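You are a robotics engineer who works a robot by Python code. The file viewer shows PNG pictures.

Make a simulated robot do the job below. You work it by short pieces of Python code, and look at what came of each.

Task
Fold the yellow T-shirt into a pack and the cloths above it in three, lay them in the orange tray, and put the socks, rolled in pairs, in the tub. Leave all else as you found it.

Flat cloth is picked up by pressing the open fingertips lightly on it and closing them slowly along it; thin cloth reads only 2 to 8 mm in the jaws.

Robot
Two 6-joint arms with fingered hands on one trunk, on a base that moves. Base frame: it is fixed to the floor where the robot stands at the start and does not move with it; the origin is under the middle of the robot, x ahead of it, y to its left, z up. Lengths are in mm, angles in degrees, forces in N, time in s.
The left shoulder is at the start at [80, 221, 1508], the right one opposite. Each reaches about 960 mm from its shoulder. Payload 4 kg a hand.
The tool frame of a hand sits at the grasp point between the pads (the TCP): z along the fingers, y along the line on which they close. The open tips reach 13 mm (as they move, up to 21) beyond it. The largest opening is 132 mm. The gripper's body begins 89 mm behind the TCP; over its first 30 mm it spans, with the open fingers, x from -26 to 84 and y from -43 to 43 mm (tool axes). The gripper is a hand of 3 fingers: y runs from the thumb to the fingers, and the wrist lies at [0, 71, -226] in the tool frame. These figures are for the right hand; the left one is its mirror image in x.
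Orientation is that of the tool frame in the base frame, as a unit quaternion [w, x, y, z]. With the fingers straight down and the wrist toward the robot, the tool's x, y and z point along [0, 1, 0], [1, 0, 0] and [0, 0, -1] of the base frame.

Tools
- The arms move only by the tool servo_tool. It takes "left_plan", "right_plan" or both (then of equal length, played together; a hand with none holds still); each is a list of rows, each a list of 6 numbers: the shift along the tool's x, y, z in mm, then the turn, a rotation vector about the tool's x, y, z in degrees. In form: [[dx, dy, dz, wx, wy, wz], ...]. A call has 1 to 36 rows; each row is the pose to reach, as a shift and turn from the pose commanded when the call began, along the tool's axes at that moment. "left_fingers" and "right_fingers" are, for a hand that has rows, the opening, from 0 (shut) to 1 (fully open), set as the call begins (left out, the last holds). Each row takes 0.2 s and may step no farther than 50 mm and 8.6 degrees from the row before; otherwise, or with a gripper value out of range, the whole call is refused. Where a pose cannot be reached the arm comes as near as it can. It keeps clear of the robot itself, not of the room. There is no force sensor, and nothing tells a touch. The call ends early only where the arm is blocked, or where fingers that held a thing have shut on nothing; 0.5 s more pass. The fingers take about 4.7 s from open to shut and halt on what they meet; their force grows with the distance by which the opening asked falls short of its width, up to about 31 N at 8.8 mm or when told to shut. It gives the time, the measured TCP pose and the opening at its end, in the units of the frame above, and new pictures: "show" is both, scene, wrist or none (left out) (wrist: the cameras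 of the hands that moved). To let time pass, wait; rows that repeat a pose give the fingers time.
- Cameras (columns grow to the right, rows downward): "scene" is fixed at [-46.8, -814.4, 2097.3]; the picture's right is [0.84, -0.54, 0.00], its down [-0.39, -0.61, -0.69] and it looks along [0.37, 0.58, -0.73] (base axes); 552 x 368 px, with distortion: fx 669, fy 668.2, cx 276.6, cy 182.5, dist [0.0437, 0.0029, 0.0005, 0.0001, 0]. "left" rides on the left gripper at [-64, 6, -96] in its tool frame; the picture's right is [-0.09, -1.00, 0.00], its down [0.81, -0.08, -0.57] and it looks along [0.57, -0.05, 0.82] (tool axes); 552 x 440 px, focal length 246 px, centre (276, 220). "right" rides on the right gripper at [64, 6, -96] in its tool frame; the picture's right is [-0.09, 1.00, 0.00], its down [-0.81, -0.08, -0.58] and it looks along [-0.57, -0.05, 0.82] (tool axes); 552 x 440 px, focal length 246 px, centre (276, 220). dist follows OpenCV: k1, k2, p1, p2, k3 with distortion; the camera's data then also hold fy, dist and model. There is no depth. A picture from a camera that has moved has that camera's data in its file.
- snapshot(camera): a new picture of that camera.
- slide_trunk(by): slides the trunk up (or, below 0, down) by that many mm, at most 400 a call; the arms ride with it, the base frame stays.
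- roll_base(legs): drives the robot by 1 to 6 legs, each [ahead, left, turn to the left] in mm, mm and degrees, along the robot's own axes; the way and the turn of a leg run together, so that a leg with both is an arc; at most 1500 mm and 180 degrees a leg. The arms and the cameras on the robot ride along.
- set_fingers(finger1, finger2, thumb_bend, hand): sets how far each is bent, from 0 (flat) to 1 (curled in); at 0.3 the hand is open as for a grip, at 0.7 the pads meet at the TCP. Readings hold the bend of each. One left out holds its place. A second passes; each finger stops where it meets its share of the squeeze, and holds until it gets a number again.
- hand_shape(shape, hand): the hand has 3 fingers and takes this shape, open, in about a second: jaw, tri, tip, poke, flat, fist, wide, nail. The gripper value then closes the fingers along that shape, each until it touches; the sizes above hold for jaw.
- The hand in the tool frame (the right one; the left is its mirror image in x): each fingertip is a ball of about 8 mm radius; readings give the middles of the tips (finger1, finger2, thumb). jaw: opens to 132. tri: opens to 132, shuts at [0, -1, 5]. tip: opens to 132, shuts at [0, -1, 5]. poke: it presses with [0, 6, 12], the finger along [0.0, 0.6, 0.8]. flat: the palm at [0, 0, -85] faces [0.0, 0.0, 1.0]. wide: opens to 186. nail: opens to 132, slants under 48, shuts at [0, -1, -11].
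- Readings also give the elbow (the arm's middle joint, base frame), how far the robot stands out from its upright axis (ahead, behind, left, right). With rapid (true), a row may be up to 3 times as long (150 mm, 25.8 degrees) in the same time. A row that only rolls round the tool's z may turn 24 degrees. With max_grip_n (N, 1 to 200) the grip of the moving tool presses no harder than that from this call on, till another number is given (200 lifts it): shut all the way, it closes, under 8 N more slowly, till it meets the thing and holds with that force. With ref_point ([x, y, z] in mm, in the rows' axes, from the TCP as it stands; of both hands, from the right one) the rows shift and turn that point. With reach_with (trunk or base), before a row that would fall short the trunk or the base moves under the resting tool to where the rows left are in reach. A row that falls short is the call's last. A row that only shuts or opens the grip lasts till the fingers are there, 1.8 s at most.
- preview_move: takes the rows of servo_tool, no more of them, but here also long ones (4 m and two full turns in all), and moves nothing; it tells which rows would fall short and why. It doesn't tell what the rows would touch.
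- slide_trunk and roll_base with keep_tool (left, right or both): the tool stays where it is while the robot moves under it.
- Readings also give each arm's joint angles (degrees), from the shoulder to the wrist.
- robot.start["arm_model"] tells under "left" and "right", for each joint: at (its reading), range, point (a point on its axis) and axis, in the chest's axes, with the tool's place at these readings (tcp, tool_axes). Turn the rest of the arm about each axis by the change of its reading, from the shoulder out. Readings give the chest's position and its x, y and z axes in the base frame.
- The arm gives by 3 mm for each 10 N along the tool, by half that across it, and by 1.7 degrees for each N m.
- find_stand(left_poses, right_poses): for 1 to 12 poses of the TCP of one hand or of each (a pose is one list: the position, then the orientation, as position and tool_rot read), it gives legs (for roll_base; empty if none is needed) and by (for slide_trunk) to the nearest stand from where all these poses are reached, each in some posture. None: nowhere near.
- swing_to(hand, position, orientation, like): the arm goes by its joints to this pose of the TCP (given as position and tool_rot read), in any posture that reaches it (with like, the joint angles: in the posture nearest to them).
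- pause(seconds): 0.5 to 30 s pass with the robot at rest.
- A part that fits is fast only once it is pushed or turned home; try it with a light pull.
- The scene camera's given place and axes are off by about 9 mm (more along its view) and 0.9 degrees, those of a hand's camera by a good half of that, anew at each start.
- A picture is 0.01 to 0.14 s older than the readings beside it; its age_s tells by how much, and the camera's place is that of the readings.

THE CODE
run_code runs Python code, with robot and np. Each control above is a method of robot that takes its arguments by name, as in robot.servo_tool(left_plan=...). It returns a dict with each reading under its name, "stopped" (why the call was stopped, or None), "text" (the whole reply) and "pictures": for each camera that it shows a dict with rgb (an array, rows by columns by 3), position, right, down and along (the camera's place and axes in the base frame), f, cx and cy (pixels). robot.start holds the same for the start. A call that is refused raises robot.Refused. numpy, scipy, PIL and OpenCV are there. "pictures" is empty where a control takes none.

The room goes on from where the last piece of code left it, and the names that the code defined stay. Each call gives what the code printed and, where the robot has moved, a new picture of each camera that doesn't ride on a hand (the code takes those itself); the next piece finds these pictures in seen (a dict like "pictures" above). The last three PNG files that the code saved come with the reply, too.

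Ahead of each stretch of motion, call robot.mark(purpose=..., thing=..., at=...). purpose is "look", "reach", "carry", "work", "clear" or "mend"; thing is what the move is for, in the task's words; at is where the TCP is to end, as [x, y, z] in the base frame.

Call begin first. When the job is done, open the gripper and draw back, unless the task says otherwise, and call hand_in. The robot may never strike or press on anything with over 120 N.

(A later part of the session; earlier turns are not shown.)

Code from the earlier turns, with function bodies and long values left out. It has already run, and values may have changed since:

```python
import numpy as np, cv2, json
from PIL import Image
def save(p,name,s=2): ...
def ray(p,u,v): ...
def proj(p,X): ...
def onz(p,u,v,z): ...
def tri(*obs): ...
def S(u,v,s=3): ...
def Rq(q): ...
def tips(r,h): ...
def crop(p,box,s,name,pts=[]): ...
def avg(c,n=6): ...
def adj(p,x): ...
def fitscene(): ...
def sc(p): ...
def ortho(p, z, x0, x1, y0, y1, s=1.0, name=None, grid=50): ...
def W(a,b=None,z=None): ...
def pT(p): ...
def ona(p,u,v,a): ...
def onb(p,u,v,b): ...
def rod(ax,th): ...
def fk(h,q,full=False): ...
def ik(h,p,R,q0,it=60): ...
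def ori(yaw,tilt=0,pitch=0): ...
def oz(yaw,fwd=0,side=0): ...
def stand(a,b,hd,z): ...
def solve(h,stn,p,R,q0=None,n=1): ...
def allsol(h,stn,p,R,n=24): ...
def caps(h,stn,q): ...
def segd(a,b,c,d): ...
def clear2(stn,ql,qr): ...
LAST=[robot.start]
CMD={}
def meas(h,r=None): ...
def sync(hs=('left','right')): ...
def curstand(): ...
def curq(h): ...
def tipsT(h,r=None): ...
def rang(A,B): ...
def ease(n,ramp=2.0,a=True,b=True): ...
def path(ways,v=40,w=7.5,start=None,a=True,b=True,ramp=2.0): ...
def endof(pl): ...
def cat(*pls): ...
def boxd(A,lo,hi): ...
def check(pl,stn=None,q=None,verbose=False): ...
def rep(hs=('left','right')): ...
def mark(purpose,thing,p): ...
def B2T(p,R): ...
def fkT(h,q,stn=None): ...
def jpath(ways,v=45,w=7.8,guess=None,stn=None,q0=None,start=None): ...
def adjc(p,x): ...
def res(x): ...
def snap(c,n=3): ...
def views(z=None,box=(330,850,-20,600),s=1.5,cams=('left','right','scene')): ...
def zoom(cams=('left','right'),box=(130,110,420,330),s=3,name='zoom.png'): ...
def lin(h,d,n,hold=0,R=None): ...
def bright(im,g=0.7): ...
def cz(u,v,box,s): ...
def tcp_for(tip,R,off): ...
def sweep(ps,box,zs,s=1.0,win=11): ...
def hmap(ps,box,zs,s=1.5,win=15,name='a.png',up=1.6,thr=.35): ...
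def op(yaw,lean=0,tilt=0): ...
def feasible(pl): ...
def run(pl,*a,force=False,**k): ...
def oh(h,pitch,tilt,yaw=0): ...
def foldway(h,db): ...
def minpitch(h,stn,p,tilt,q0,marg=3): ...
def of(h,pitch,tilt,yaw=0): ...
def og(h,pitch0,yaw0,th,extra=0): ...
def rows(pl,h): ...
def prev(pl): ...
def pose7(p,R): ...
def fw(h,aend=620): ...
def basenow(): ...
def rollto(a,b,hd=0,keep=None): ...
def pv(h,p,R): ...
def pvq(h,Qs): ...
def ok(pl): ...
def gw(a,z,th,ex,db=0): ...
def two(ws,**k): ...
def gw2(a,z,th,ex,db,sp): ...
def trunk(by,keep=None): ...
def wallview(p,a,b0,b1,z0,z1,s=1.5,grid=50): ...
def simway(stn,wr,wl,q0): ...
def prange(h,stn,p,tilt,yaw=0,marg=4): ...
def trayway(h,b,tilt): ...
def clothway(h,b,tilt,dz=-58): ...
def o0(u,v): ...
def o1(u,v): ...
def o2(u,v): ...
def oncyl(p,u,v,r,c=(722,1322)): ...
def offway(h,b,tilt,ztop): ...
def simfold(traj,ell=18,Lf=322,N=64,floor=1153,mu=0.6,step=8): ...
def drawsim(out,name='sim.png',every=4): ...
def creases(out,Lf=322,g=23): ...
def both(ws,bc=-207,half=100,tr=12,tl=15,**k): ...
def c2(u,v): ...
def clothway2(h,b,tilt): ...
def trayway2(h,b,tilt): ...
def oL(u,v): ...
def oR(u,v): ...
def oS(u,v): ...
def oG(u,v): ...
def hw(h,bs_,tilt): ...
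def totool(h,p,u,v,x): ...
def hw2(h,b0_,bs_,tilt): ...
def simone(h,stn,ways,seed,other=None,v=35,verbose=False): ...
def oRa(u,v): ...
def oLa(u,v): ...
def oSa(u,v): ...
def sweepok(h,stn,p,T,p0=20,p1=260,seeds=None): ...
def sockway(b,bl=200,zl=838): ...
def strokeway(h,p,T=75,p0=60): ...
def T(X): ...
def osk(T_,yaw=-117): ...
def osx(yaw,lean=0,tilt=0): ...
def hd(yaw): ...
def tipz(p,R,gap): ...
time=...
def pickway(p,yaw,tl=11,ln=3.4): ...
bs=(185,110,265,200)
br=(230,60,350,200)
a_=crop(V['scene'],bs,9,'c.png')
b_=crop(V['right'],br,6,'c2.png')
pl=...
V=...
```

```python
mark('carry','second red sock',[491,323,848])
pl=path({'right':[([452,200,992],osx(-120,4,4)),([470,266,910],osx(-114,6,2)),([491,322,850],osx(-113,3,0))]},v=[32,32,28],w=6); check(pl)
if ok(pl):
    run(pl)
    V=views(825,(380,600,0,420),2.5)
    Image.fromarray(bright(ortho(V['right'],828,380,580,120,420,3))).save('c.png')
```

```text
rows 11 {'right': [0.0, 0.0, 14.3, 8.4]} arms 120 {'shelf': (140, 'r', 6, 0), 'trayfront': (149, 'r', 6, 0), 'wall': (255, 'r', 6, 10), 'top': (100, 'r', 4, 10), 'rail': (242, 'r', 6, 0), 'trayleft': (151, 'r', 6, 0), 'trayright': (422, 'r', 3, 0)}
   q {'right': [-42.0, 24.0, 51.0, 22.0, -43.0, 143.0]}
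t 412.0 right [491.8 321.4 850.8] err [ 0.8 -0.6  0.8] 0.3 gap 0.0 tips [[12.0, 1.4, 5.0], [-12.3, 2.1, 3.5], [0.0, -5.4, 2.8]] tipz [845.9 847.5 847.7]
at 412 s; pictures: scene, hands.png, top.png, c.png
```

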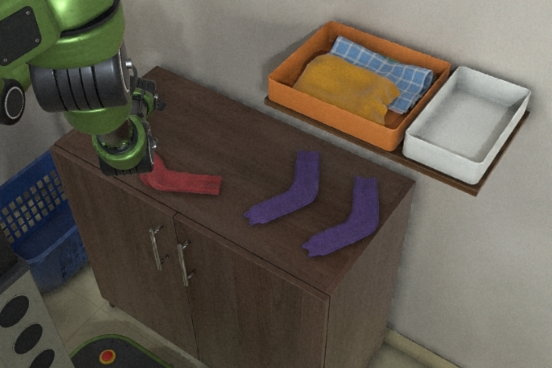

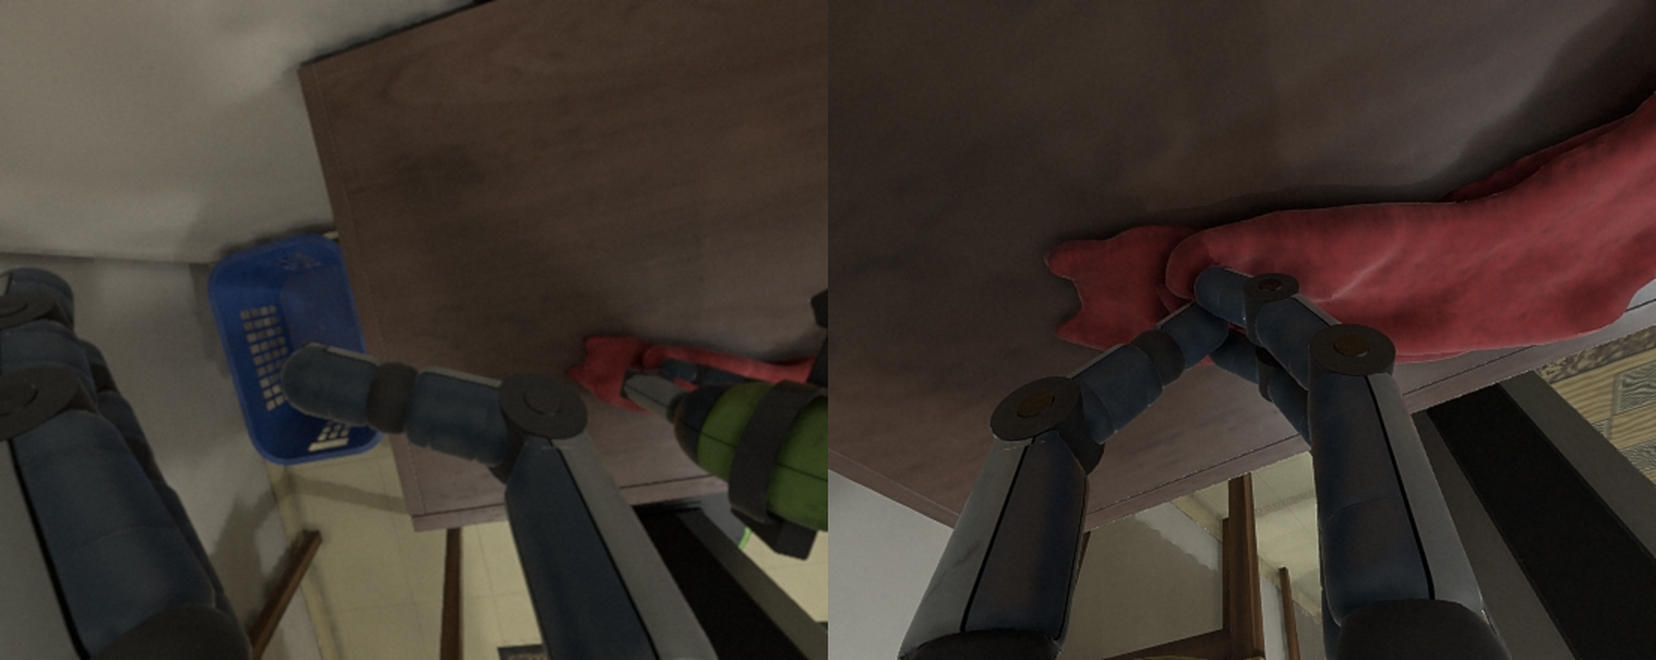

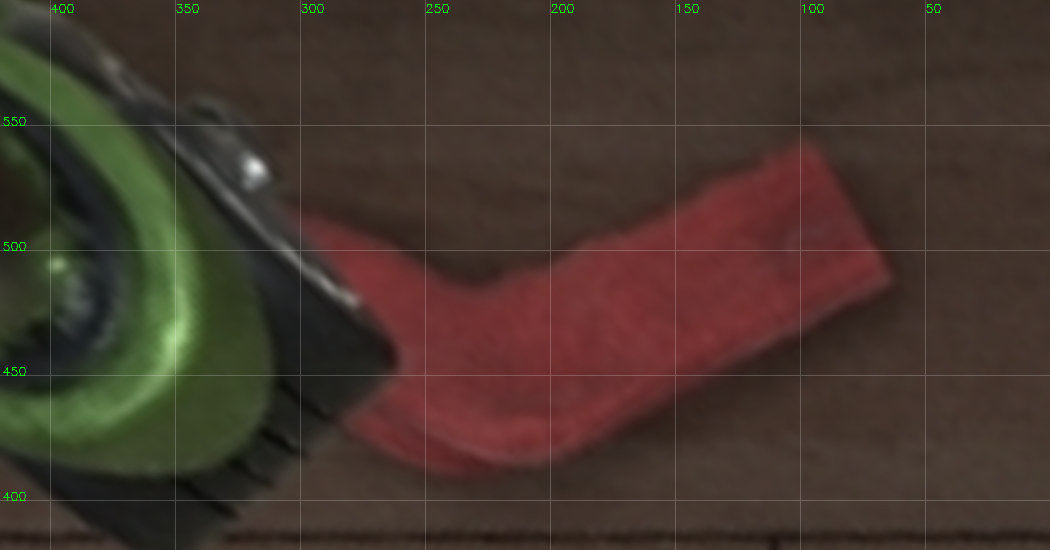

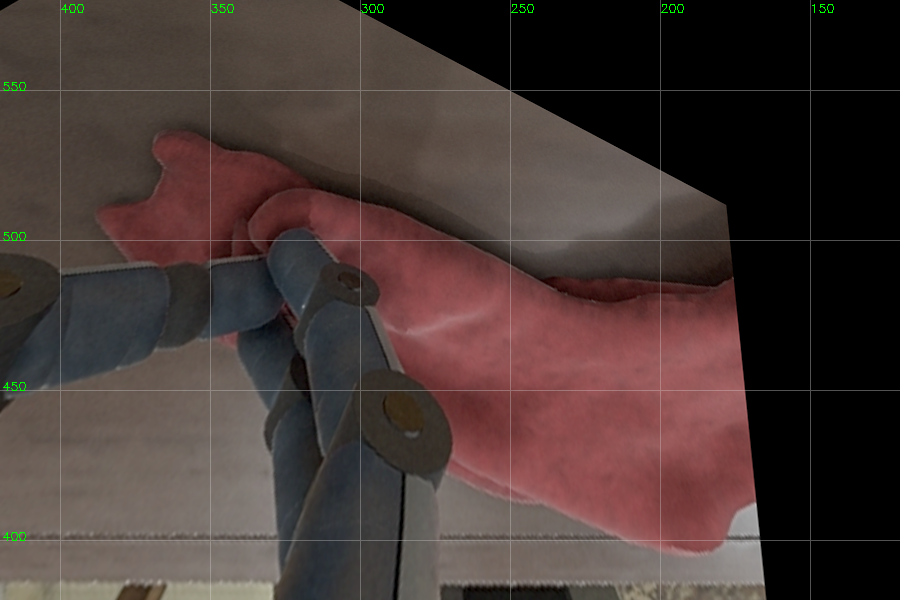

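```python
Y=-114
pl1=path({'right':[([486,314,839.5],osx(Y,1.2,0))]},v=6)
run(pl1)
mark('reach','both red toes',[495.5,337,835.5])
e=CMD['right']; d=np.array([495.5,337,839.3])-e[0]
pl2={'right':[(e[0]+d*min(1,max(0,(i-.5))/9),e[1]) for i in range(1,11)]}
run(pl2,fr=42/132)
zoom(('right',),(120,120,440,350),3,'z1.png')
```

```text
t 413.1 right [486.9 314.4 840.1] err [0.9 0.4 0.6] 0.3 gap 0.0 tips [[12.0, 1.4, 5.0], [-12.3, 2.1, 3.5], [0.0, -5.4, 2.8]] tipz [835.1 836.7 837.2]
t 415.8 right [496.  337.3 839.9] err [0.5 0.3 0.6] 0.3 gap 43.5 tips [[12.5, 29.0, 4.9], [-11.8, 28.9, 4.8], [0.0, -30.2, 3.1]] tipz [835.8 835.9 836. ]
at 416 s; pictures: scene, z1.png
```

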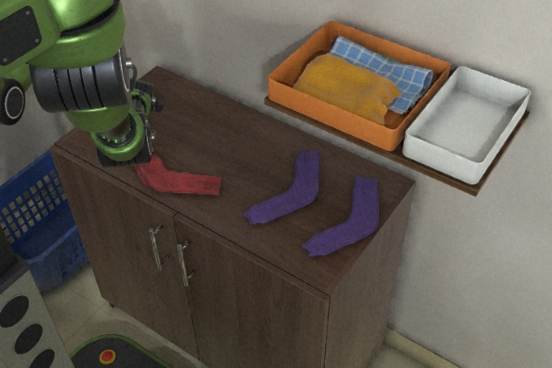

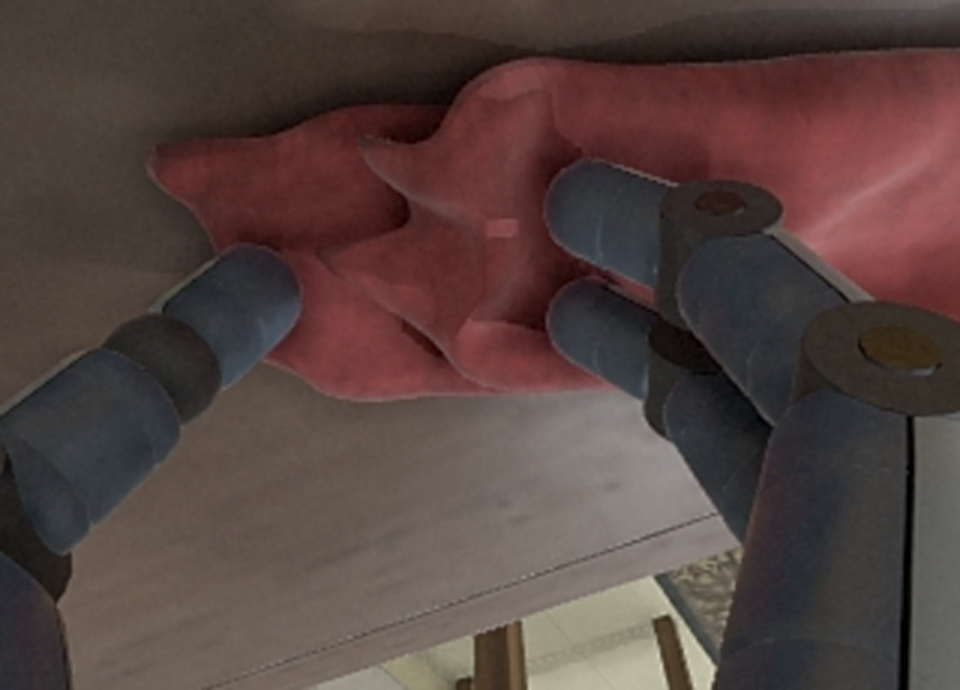

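```python
pl=path({'right':[([495.3,336.5,834.0],osx(Y,3.9,0))]},v=4)
run(pl)
run({'right':lin('right',[0,0,0],1,0)},fr=0,max_grip_n=200)
zoom(('right','left'),(120,120,552,350),2,'z1.png')
```

```text
t 417.0 right [496.8 337.8 836.9] err [1.5 1.3 2.9] 0.4 gap 43.5 tips [[12.5, 29.0, 4.9], [-11.8, 28.9, 4.8], [0.0, -30.2, 3.1]] tipz [833.8 833.9 831.9]
t 419.7 right [497.4 337.7 836.9] err [2.1 1.2 2.9] 0.2 gap 0.0 tips [[12.6, 5.7, 5.0], [-12.1, 6.4, 5.8], [0.5, -7.9, 4.3]] tipz [832.3 831.5 832.1]
at 420 s; pictures: scene, z1.png
```

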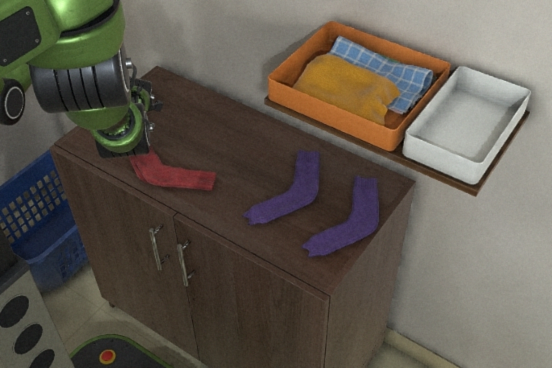

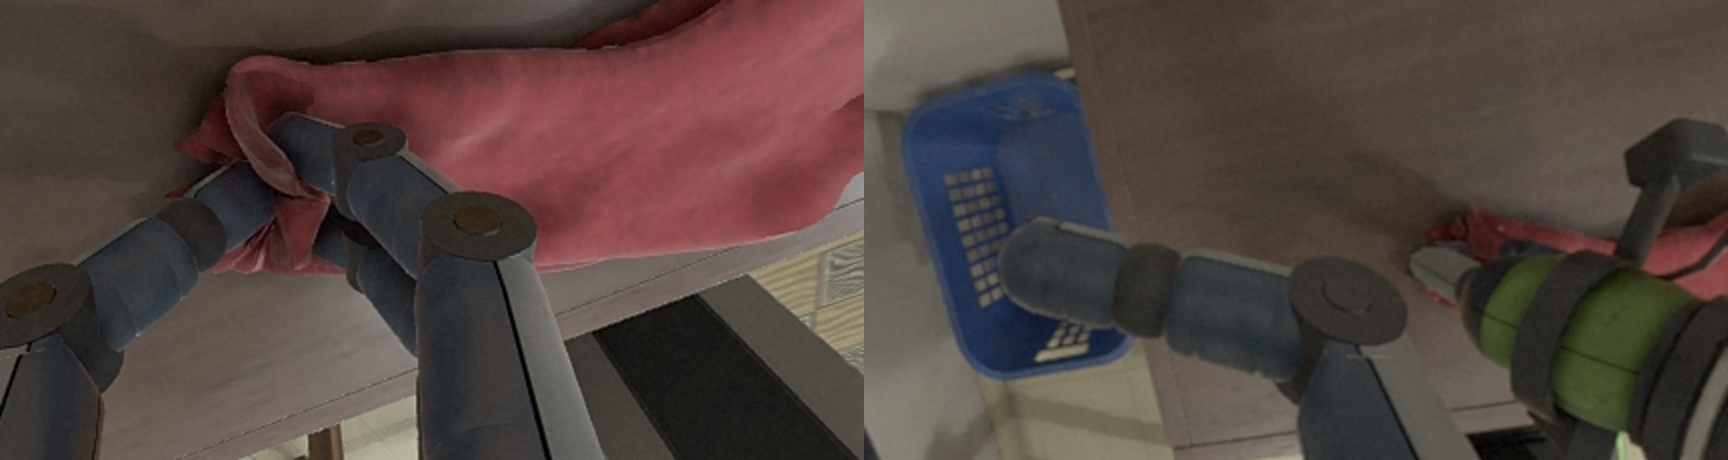

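```python
P0=CMD['right'][0].copy(); P0[2]=0; d=hd(Y); Z=np.array([0,0,1.])
pl=path({'right':[(P0+2*d+852*Z,osx(Y,-4)),(P0+20*d+868*Z,osx(Y,-24)),(P0+42*d+862*Z,osx(Y,-40)),(P0+50*d+848*Z,osx(Y,-46))]},v=[14,14,14,12],w=6.5); check(pl)
print(tipz(*pl['right'][-1],0).round(1))
if ok(pl):
    mark('work','red socks',pl['right'][-1][0])
    run(pl)
    V={c:snap(c,2) for c in('left','right','scene')}
    Image.fromarray(bright(np.hstack([crop(V['right'],(120,100,440,350),3,'c.png'),crop(V['left'],(352,150,552,400),3,'c.png')]))).save('c.png')
    Image.fromarray(bright(crop(V['scene'],(110,120,230,210),8,'c2.png'))).save('c2.png')
```

```text
rows 10 {'right': [0.0, 0.0, 30.0, 18.5]} arms 115 {'shelf': (191, 'r', 3, 7), 'trayfront': (211, 'r', 3, 7), 'wall': (252, 'r', 6, 0), 'top': (63, 'r', 4, 9), 'rail': (288, 'r', 3, 0), 'trayleft': (215, 'r', 3, 7), 'trayright': (438, 'r', 1, 9)}
   q {'right': [-29.0, 4.0, 55.0, 120.0, -43.0, 49.0]}
[[485.1 284.2 838.8]
 [463.2 293.9 838.8]
 [478.5 298.8 851.3]]
t 425.2 right [476.1 291.1 849. ] err [1.2 0.2 1. ] 0.2 gap 0.0 tips [[11.5, 4.0, 5.2], [-11.3, 5.3, 4.9], [0.5, -7.9, 4.3]] tipz [842.5 841.8 851.7]
at 425 s; pictures: scene, c.png, c2.png
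```

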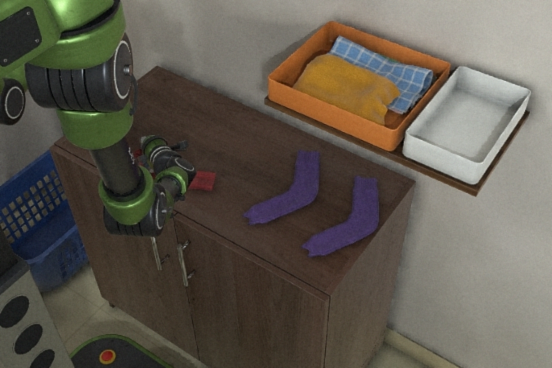

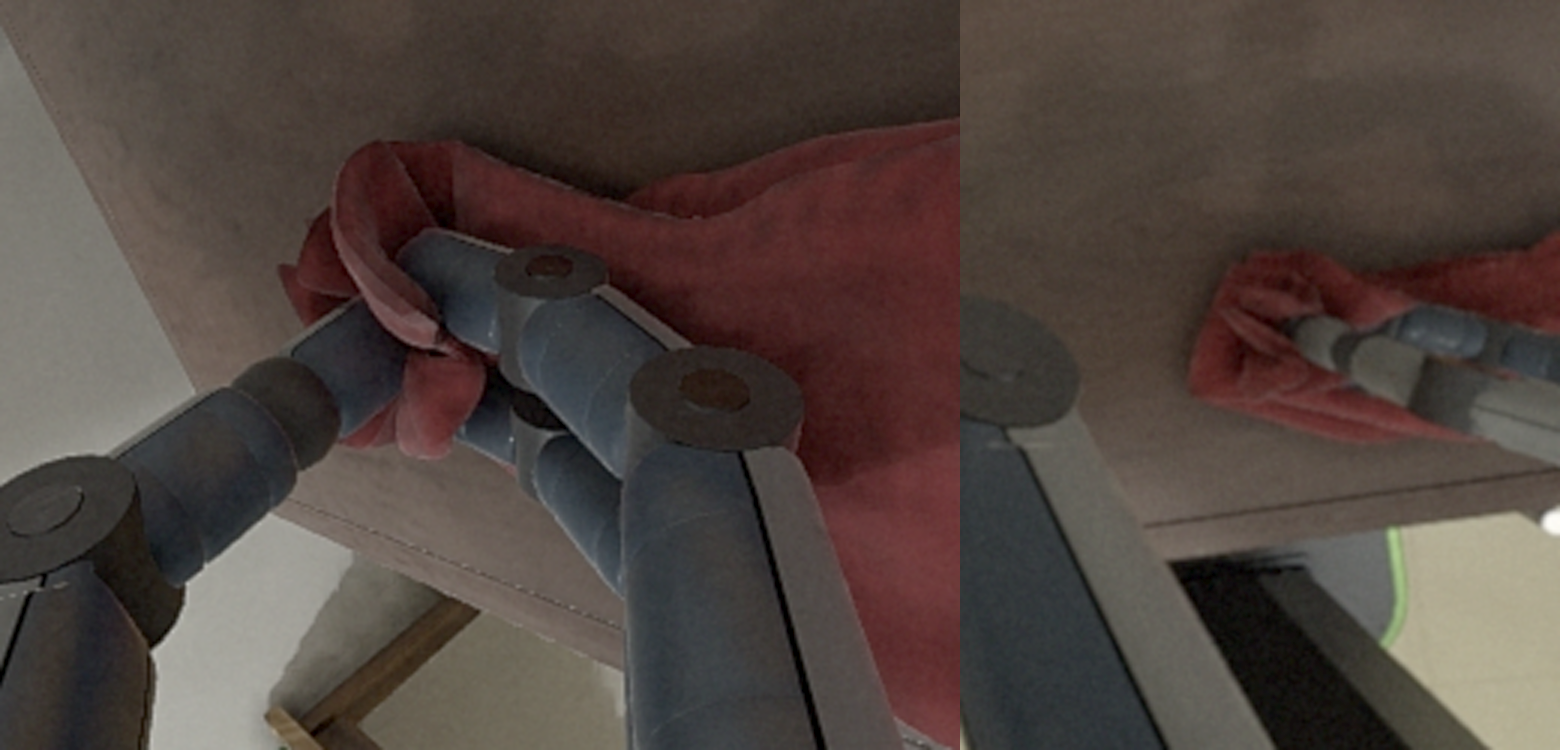

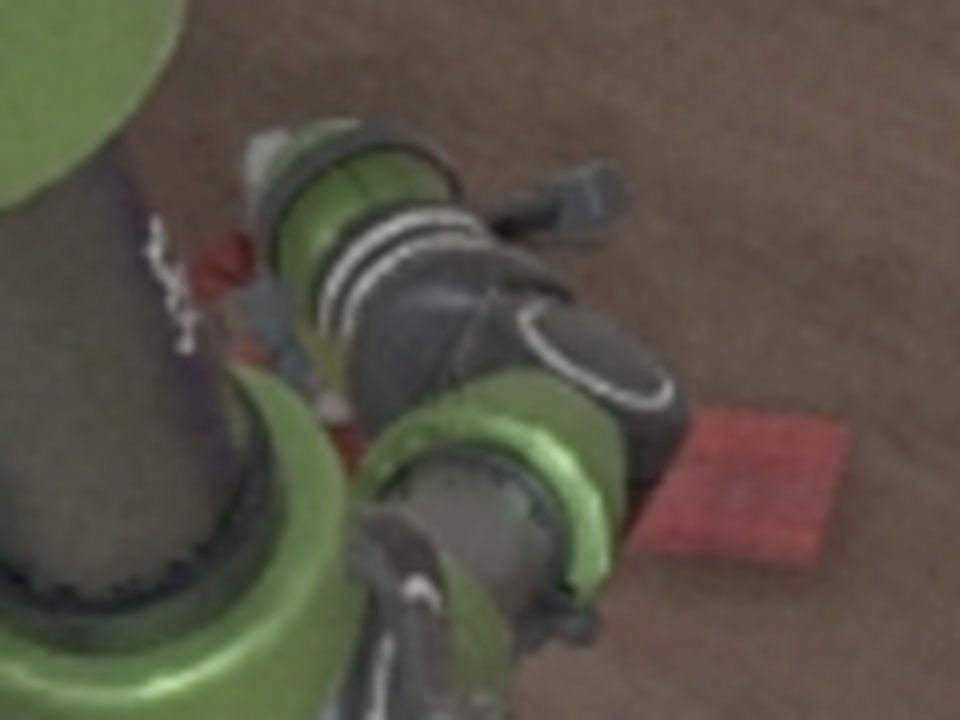

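```python
mark('clear','red socks',[487,316,885])
p0,R0=CMD['right']
pl={'right':[(p0-R0[:,1]*x,R0) for x in (1,3,5,7)]}
run(pl,fr=50/132,quiet=True); print(LAST[0]['right_finger_gap'])
p1=CMD['right'][0]
mark('reach','red socks',[487,316,880])
pl=path({'right':[(p1+14*d+12*Z,osx(Y,-42)),(p1+10*d+32*Z,osx(Y,-22)),([487,316,882],osx(Y,12))]},v=[12,16,20],w=7.5); check(pl)
if ok(pl):
    run(pl)
    def look3(box=(400,580,150,400),z=835,rb=(100,90,460,350)):
        global V
        V={c:snap(c,2) for c in('left','right','scene')}
        Image.fromarray(bright(np.hstack([crop(V['right'],rb,3,'c.png'),crop(V['left'],(352,140,552,400),3,'c.png')]))).save('c.png')
        Image.fromarray(bright(np.hstack([ortho(V[c],z,*box,3) for c in('right','left')]))).save('top.png')
    look3()
```

```text
51.5
rows 11 {'right': [0.0, 0.0, 19.9, 21.4]} arms 91 {'shelf': (182, 'r', 3, 2), 'trayfront': (202, 'r', 3, 2), 'wall': (253, 'r', 6, 10), 'top': (72, 'r', 4, 0), 'rail': (241, 'r', 3, 10), 'trayleft': (205, 'r', 3, 2), 'trayright': (439, 'r', 1, 0)}
   q {'right': [-43.0, 27.0, 53.0, 13.0, -55.0, 152.0]}
t 429.9 right [488.2 316.2 882.6] err [1.2 0.2 0.6] 0.2 gap 51.5 tips [[12.3, 34.1, 4.7], [-11.7, 33.6, 5.0], [0.4, -35.2, 3.7]] tipz [885.2 884.7 871.6]
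at 430 s; pictures: scene, c.png, top.png
```

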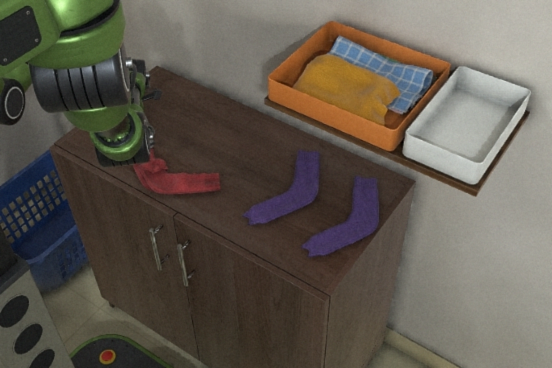

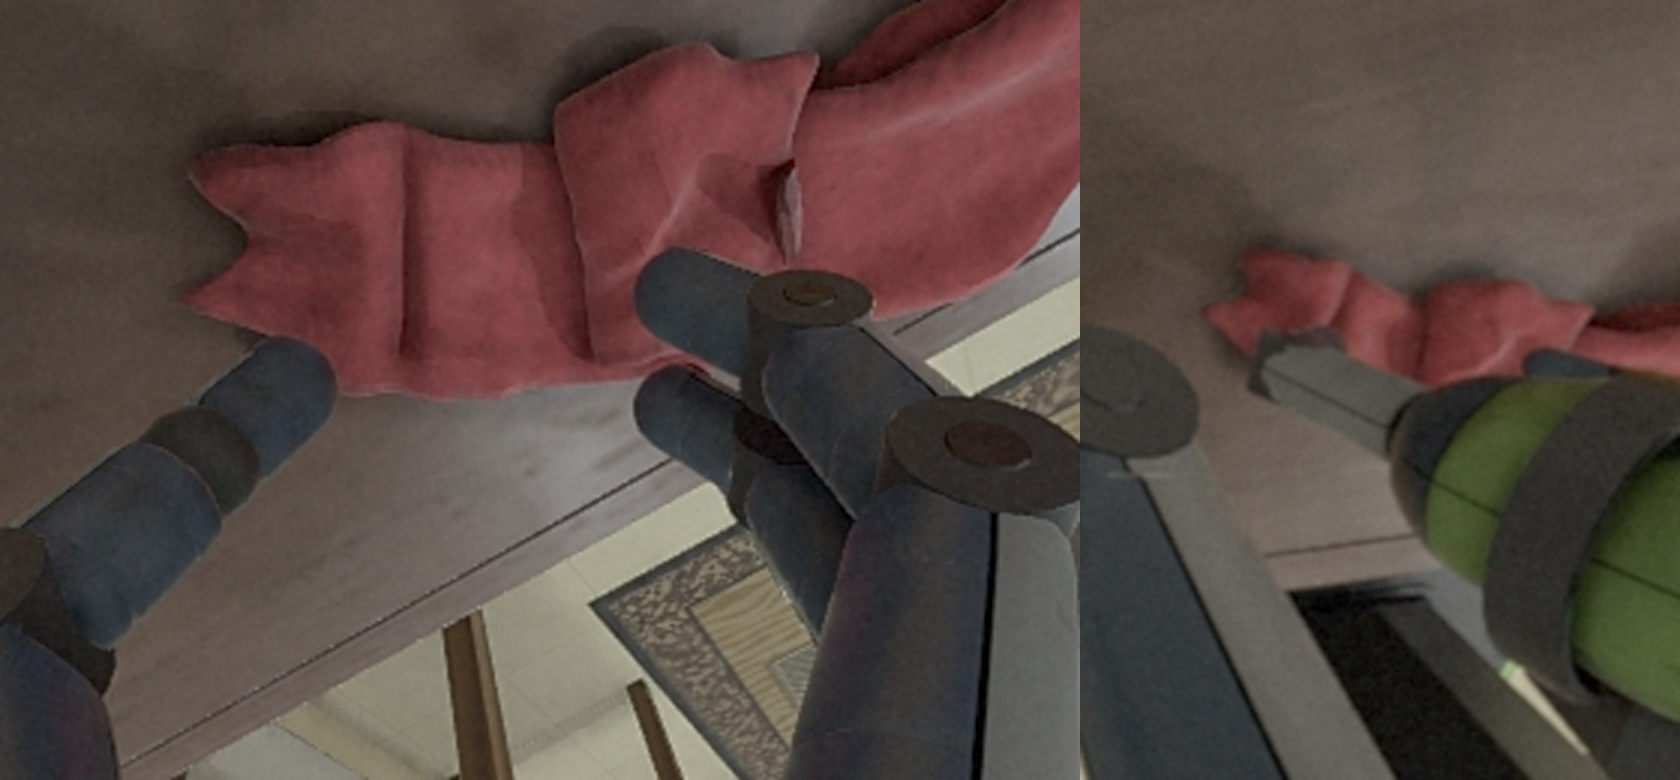

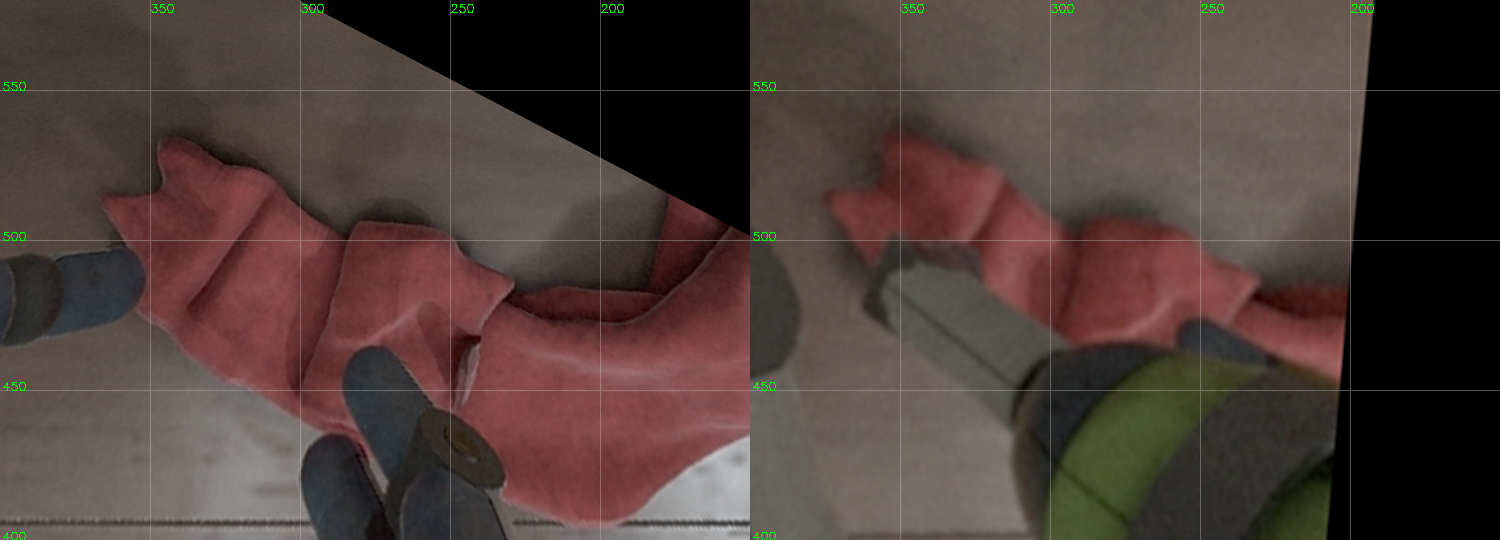

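```python
Y=-116; d=hd(Y)
P=np.array([501.5,324.5,832.8]); R=osx(Y,1.5)
mark('mend','red socks',P)
pl=path({'right':[(P+[0,0,22],osx(Y,4)),(P+[0,0,9],osx(Y,2))]},v=[14,8]); check(pl)
run(pl,fr=28/132)
p=snap('right'); crop(p,(130,90,420,330),3,'c.png',proj(p,tipz(P,R,28)-[0,0,5]));
```

```text
rows 6 {'right': [0.0, 0.0, 20.4, 4.6]} arms 95 {'shelf': (228, 'r', 1, 4), 'trayfront': (236, 'r', 1, 4), 'wall': (245, 'r', 6, 2), 'top': (92, 'r', 4, 5), 'rail': (245, 'r', 3, 0), 'trayleft': (241, 'r', 1, 4), 'trayright': (462, 'r', 1, 4)}
   q {'right': [-41.0, 26.0, 47.0, 22.0, -39.0, 144.0]}
t 431.5 right [502.8 324.8 842.5] err [1.3 0.3 0.7] 0.2 gap 29.8 tips [[12.0, 22.6, 4.9], [-11.5, 21.4, 4.8], [-0.5, -23.4, 4.2]] tipz [838.4 838.4 837.5]
at 432 s; pictures: scene, c.png
```

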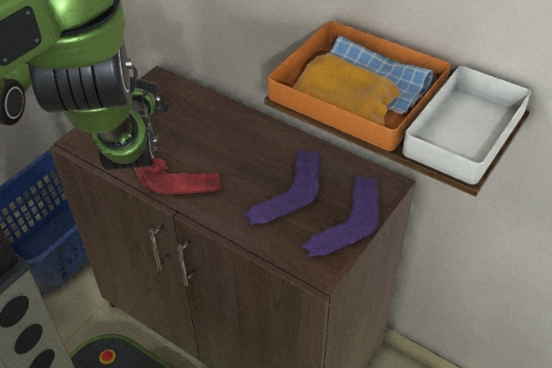

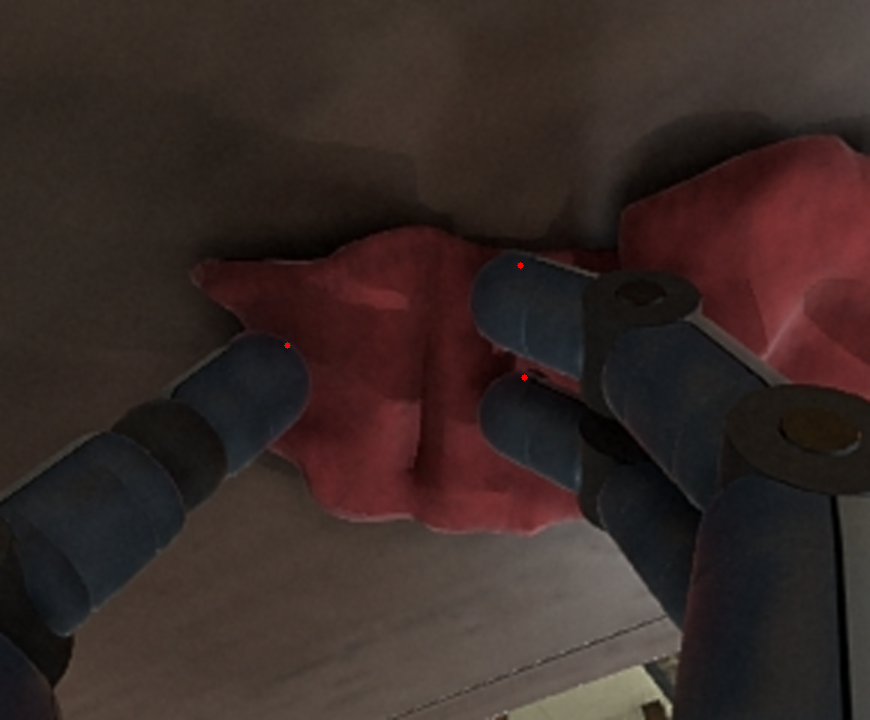

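```python
P=np.array([497,325.3,832.6])
run(path({'right':[(P,osx(Y,1))]},v=5))
run({'right':lin('right',[0,0,0],1,0)},fr=0,max_grip_n=200)
look3()
```

```text
t 433.0 right [499.5 326.1 835.4] err [2.5 0.8 2.8] 0.3 gap 27.8 tips [[12.0, 22.6, 4.9], [-11.5, 21.4, 4.8], [0.7, -22.1, 3.6]] tipz [830.8 830.9 831.5]
t 434.9 right [498.7 326.5 835.5] err [1.7 1.2 2.9] 0.2 gap 0.0 tips [[12.4, 6.5, 5.5], [-11.8, 5.4, 5.1], [-0.3, -7.5, 4.4]] tipz [830.1 830.5 831. ]
at 435 s; pictures: scene, c.png, top.png
```

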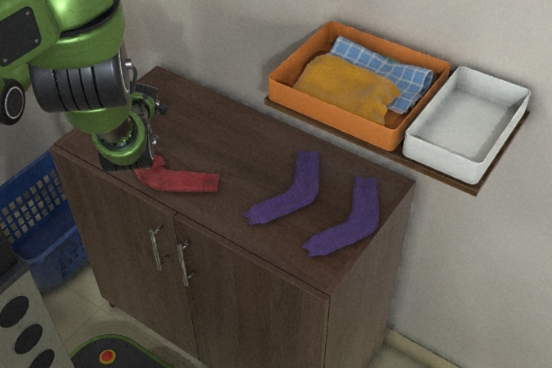

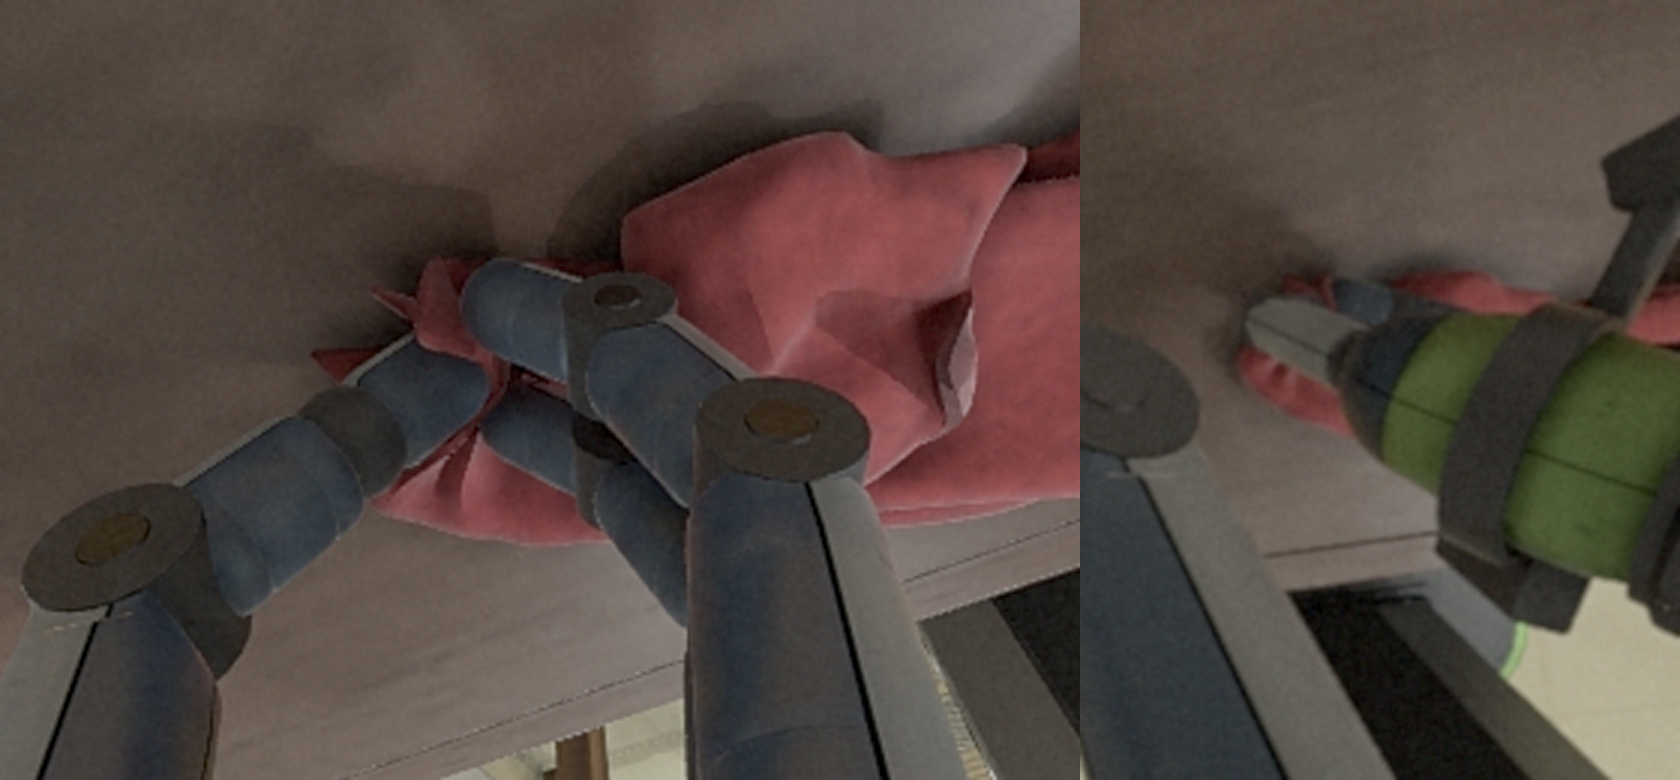

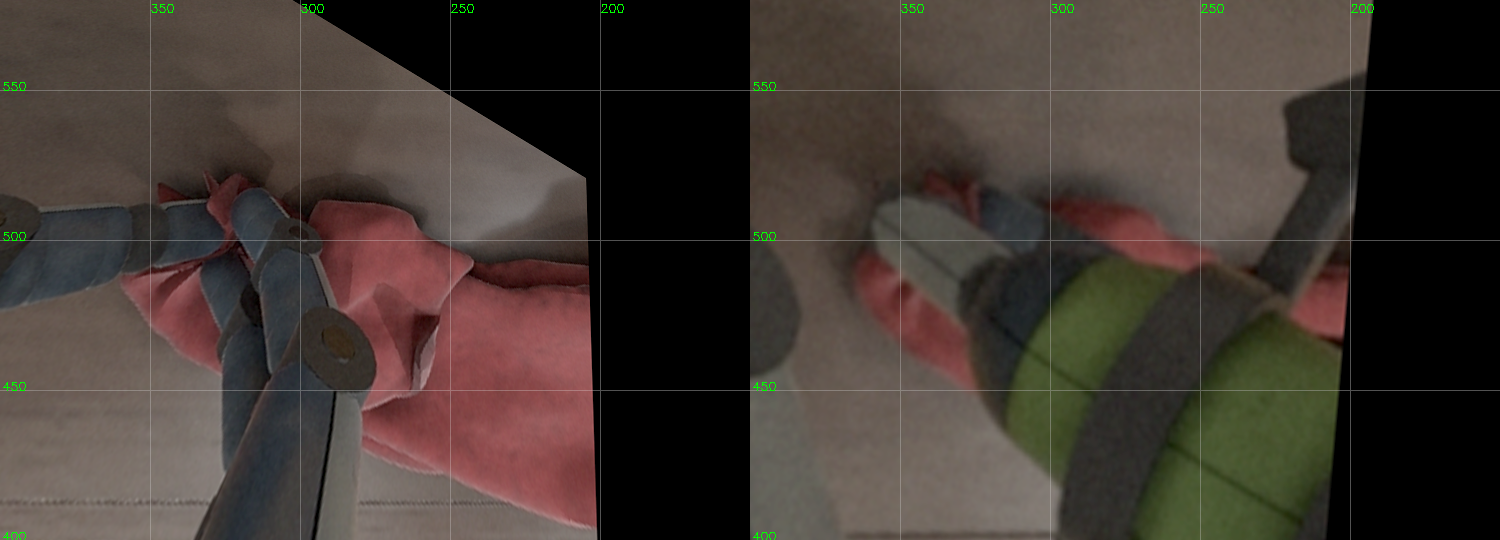

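```python
P0=CMD['right'][0].copy(); P0[2]=0
pl=path({'right':[(P0+3*d+852*Z,osx(Y,-2)),(P0+24*d+870*Z,osx(Y,-16)),(P0+50*d+866*Z,osx(Y,-28)),(P0+62*d+853*Z,osx(Y,-30))]},v=[14,14,14,12],w=6.5); check(pl)
if ok(pl):
    mark('work','red socks',pl['right'][-1][0])
    run(pl); look3()
```

```text
rows 9 {'right': [0.0, 0.0, 28.7, 16.8]} arms 125 {'shelf': (190, 'r', 3, 7), 'trayfront': (208, 'r', 3, 7), 'wall': (252, 'r', 6, 0), 'top': (88, 'r', 4, 8), 'rail': (289, 'r', 3, 1), 'trayleft': (212, 'r', 3, 8), 'trayright': (442, 'r', 1, 8)}
   q {'right': [-31.0, 1.0, 71.0, 81.0, -31.0, 88.0]}
t 437.3 right [471.  269.6 853.7] err [1.1 0.1 0.7] 0.3 gap 0.0 tips [[11.8, 6.3, 5.5], [-11.3, 5.0, 4.8], [-0.3, -7.5, 4.4]] tipz [845.8 847.1 853.6]
at 437 s; pictures: scene, c.png, top.png
```

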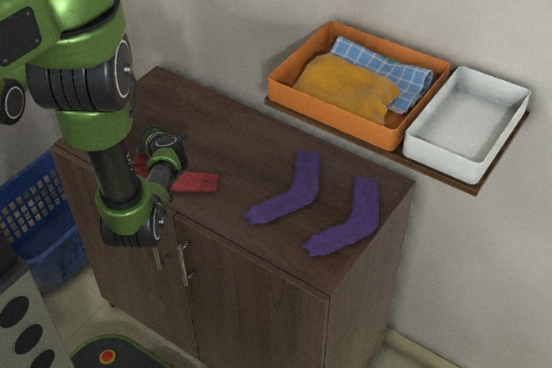

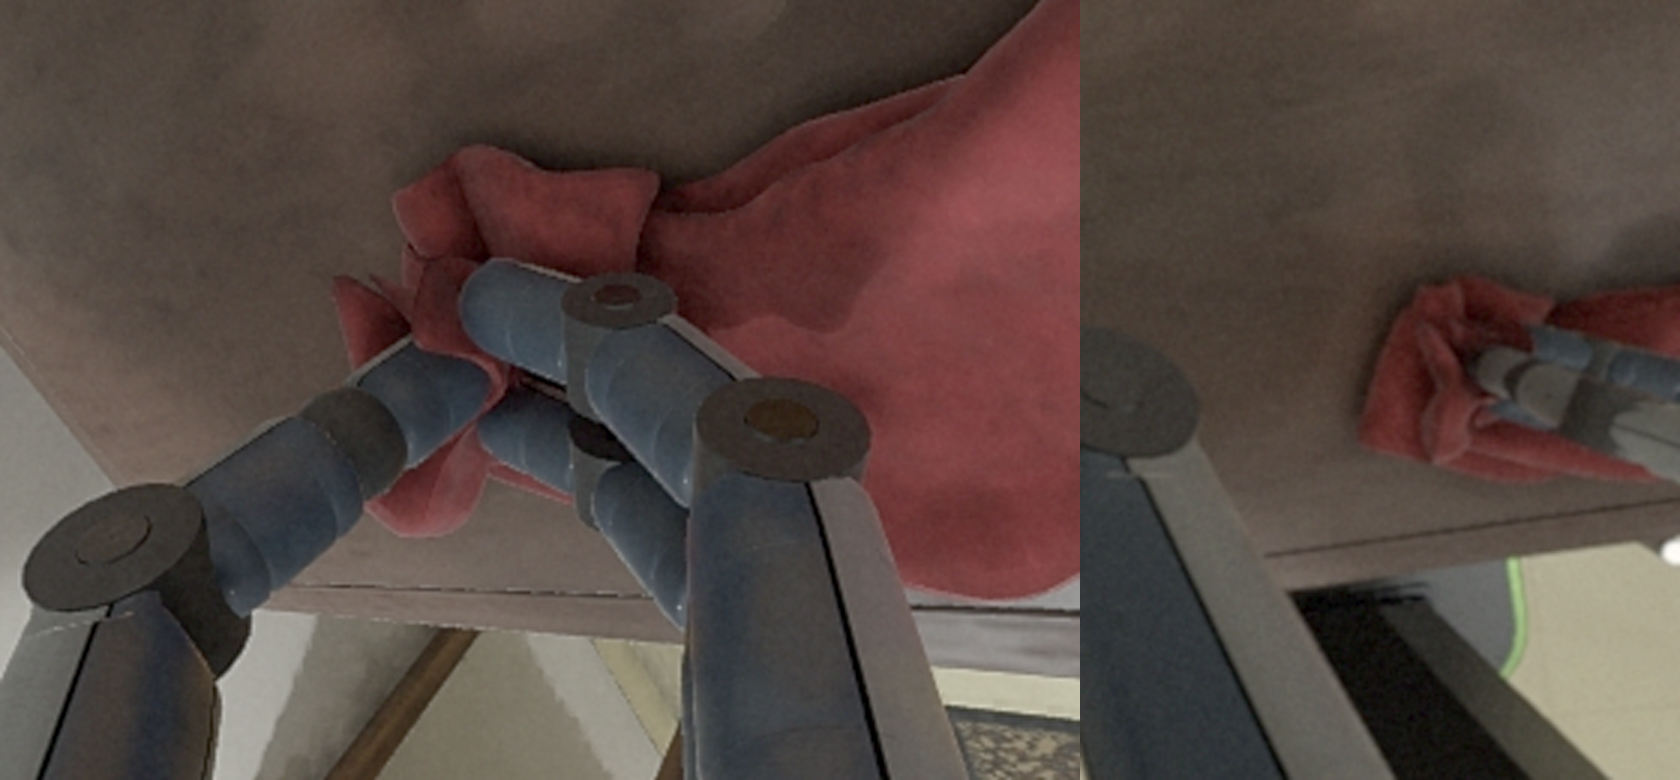

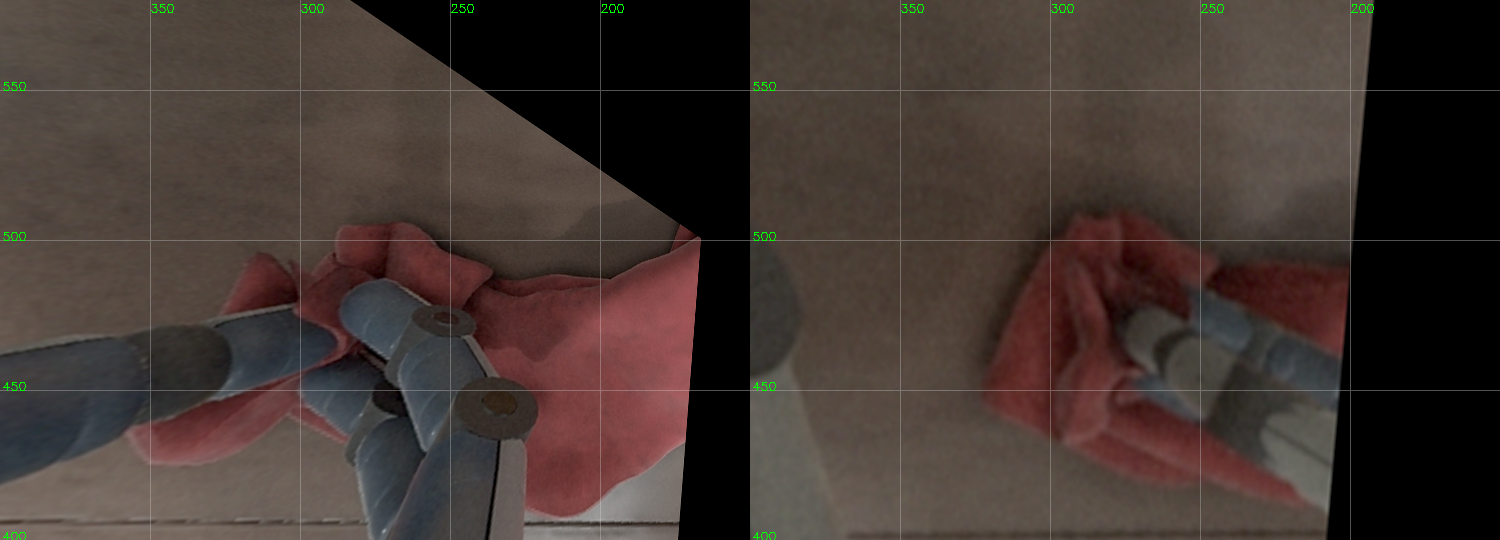

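```python
P0=CMD['right'][0].copy(); P0[2]=0
pl=path({'right':[(P0+10*d+850*Z,osx(Y,-26)),(P0+26*d+846*Z,osx(Y,-14)),(P0+46*d+845*Z,osx(Y,-5))]},v=[4,6,8],w=5); check(pl)
if ok(pl):
    mark('work','red socks',pl['right'][-1][0])
    run(pl,fr=13/132); look3()
```

```text
rows 10 {'right': [0.0, 0.0, 37.1, 9.9]} arms 213 {'shelf': (178, 'r', 3, 9), 'trayfront': (195, 'r', 3, 9), 'wall': (302, 'r', 6, 6), 'top': (87, 'r', 4, 0), 'rail': (336, 'r', 3, 9), 'trayleft': (198, 'r', 3, 9), 'trayright': (442, 'r', 1, 2)}
   q {'right': [-34.0, 3.0, 78.0, 31.0, -44.0, 135.0]}
t 439.7 right [450.5 228.2 846. ] err [0.9 0.  1. ] 0.3 gap 14.7 tips [[11.5, 15.3, 5.1], [-12.4, 13.5, 4.2], [-0.4, -16.9, 3.8]] tipz [839.6 840.7 843.7]
at 440 s; pictures: scene, c.png, top.png
```

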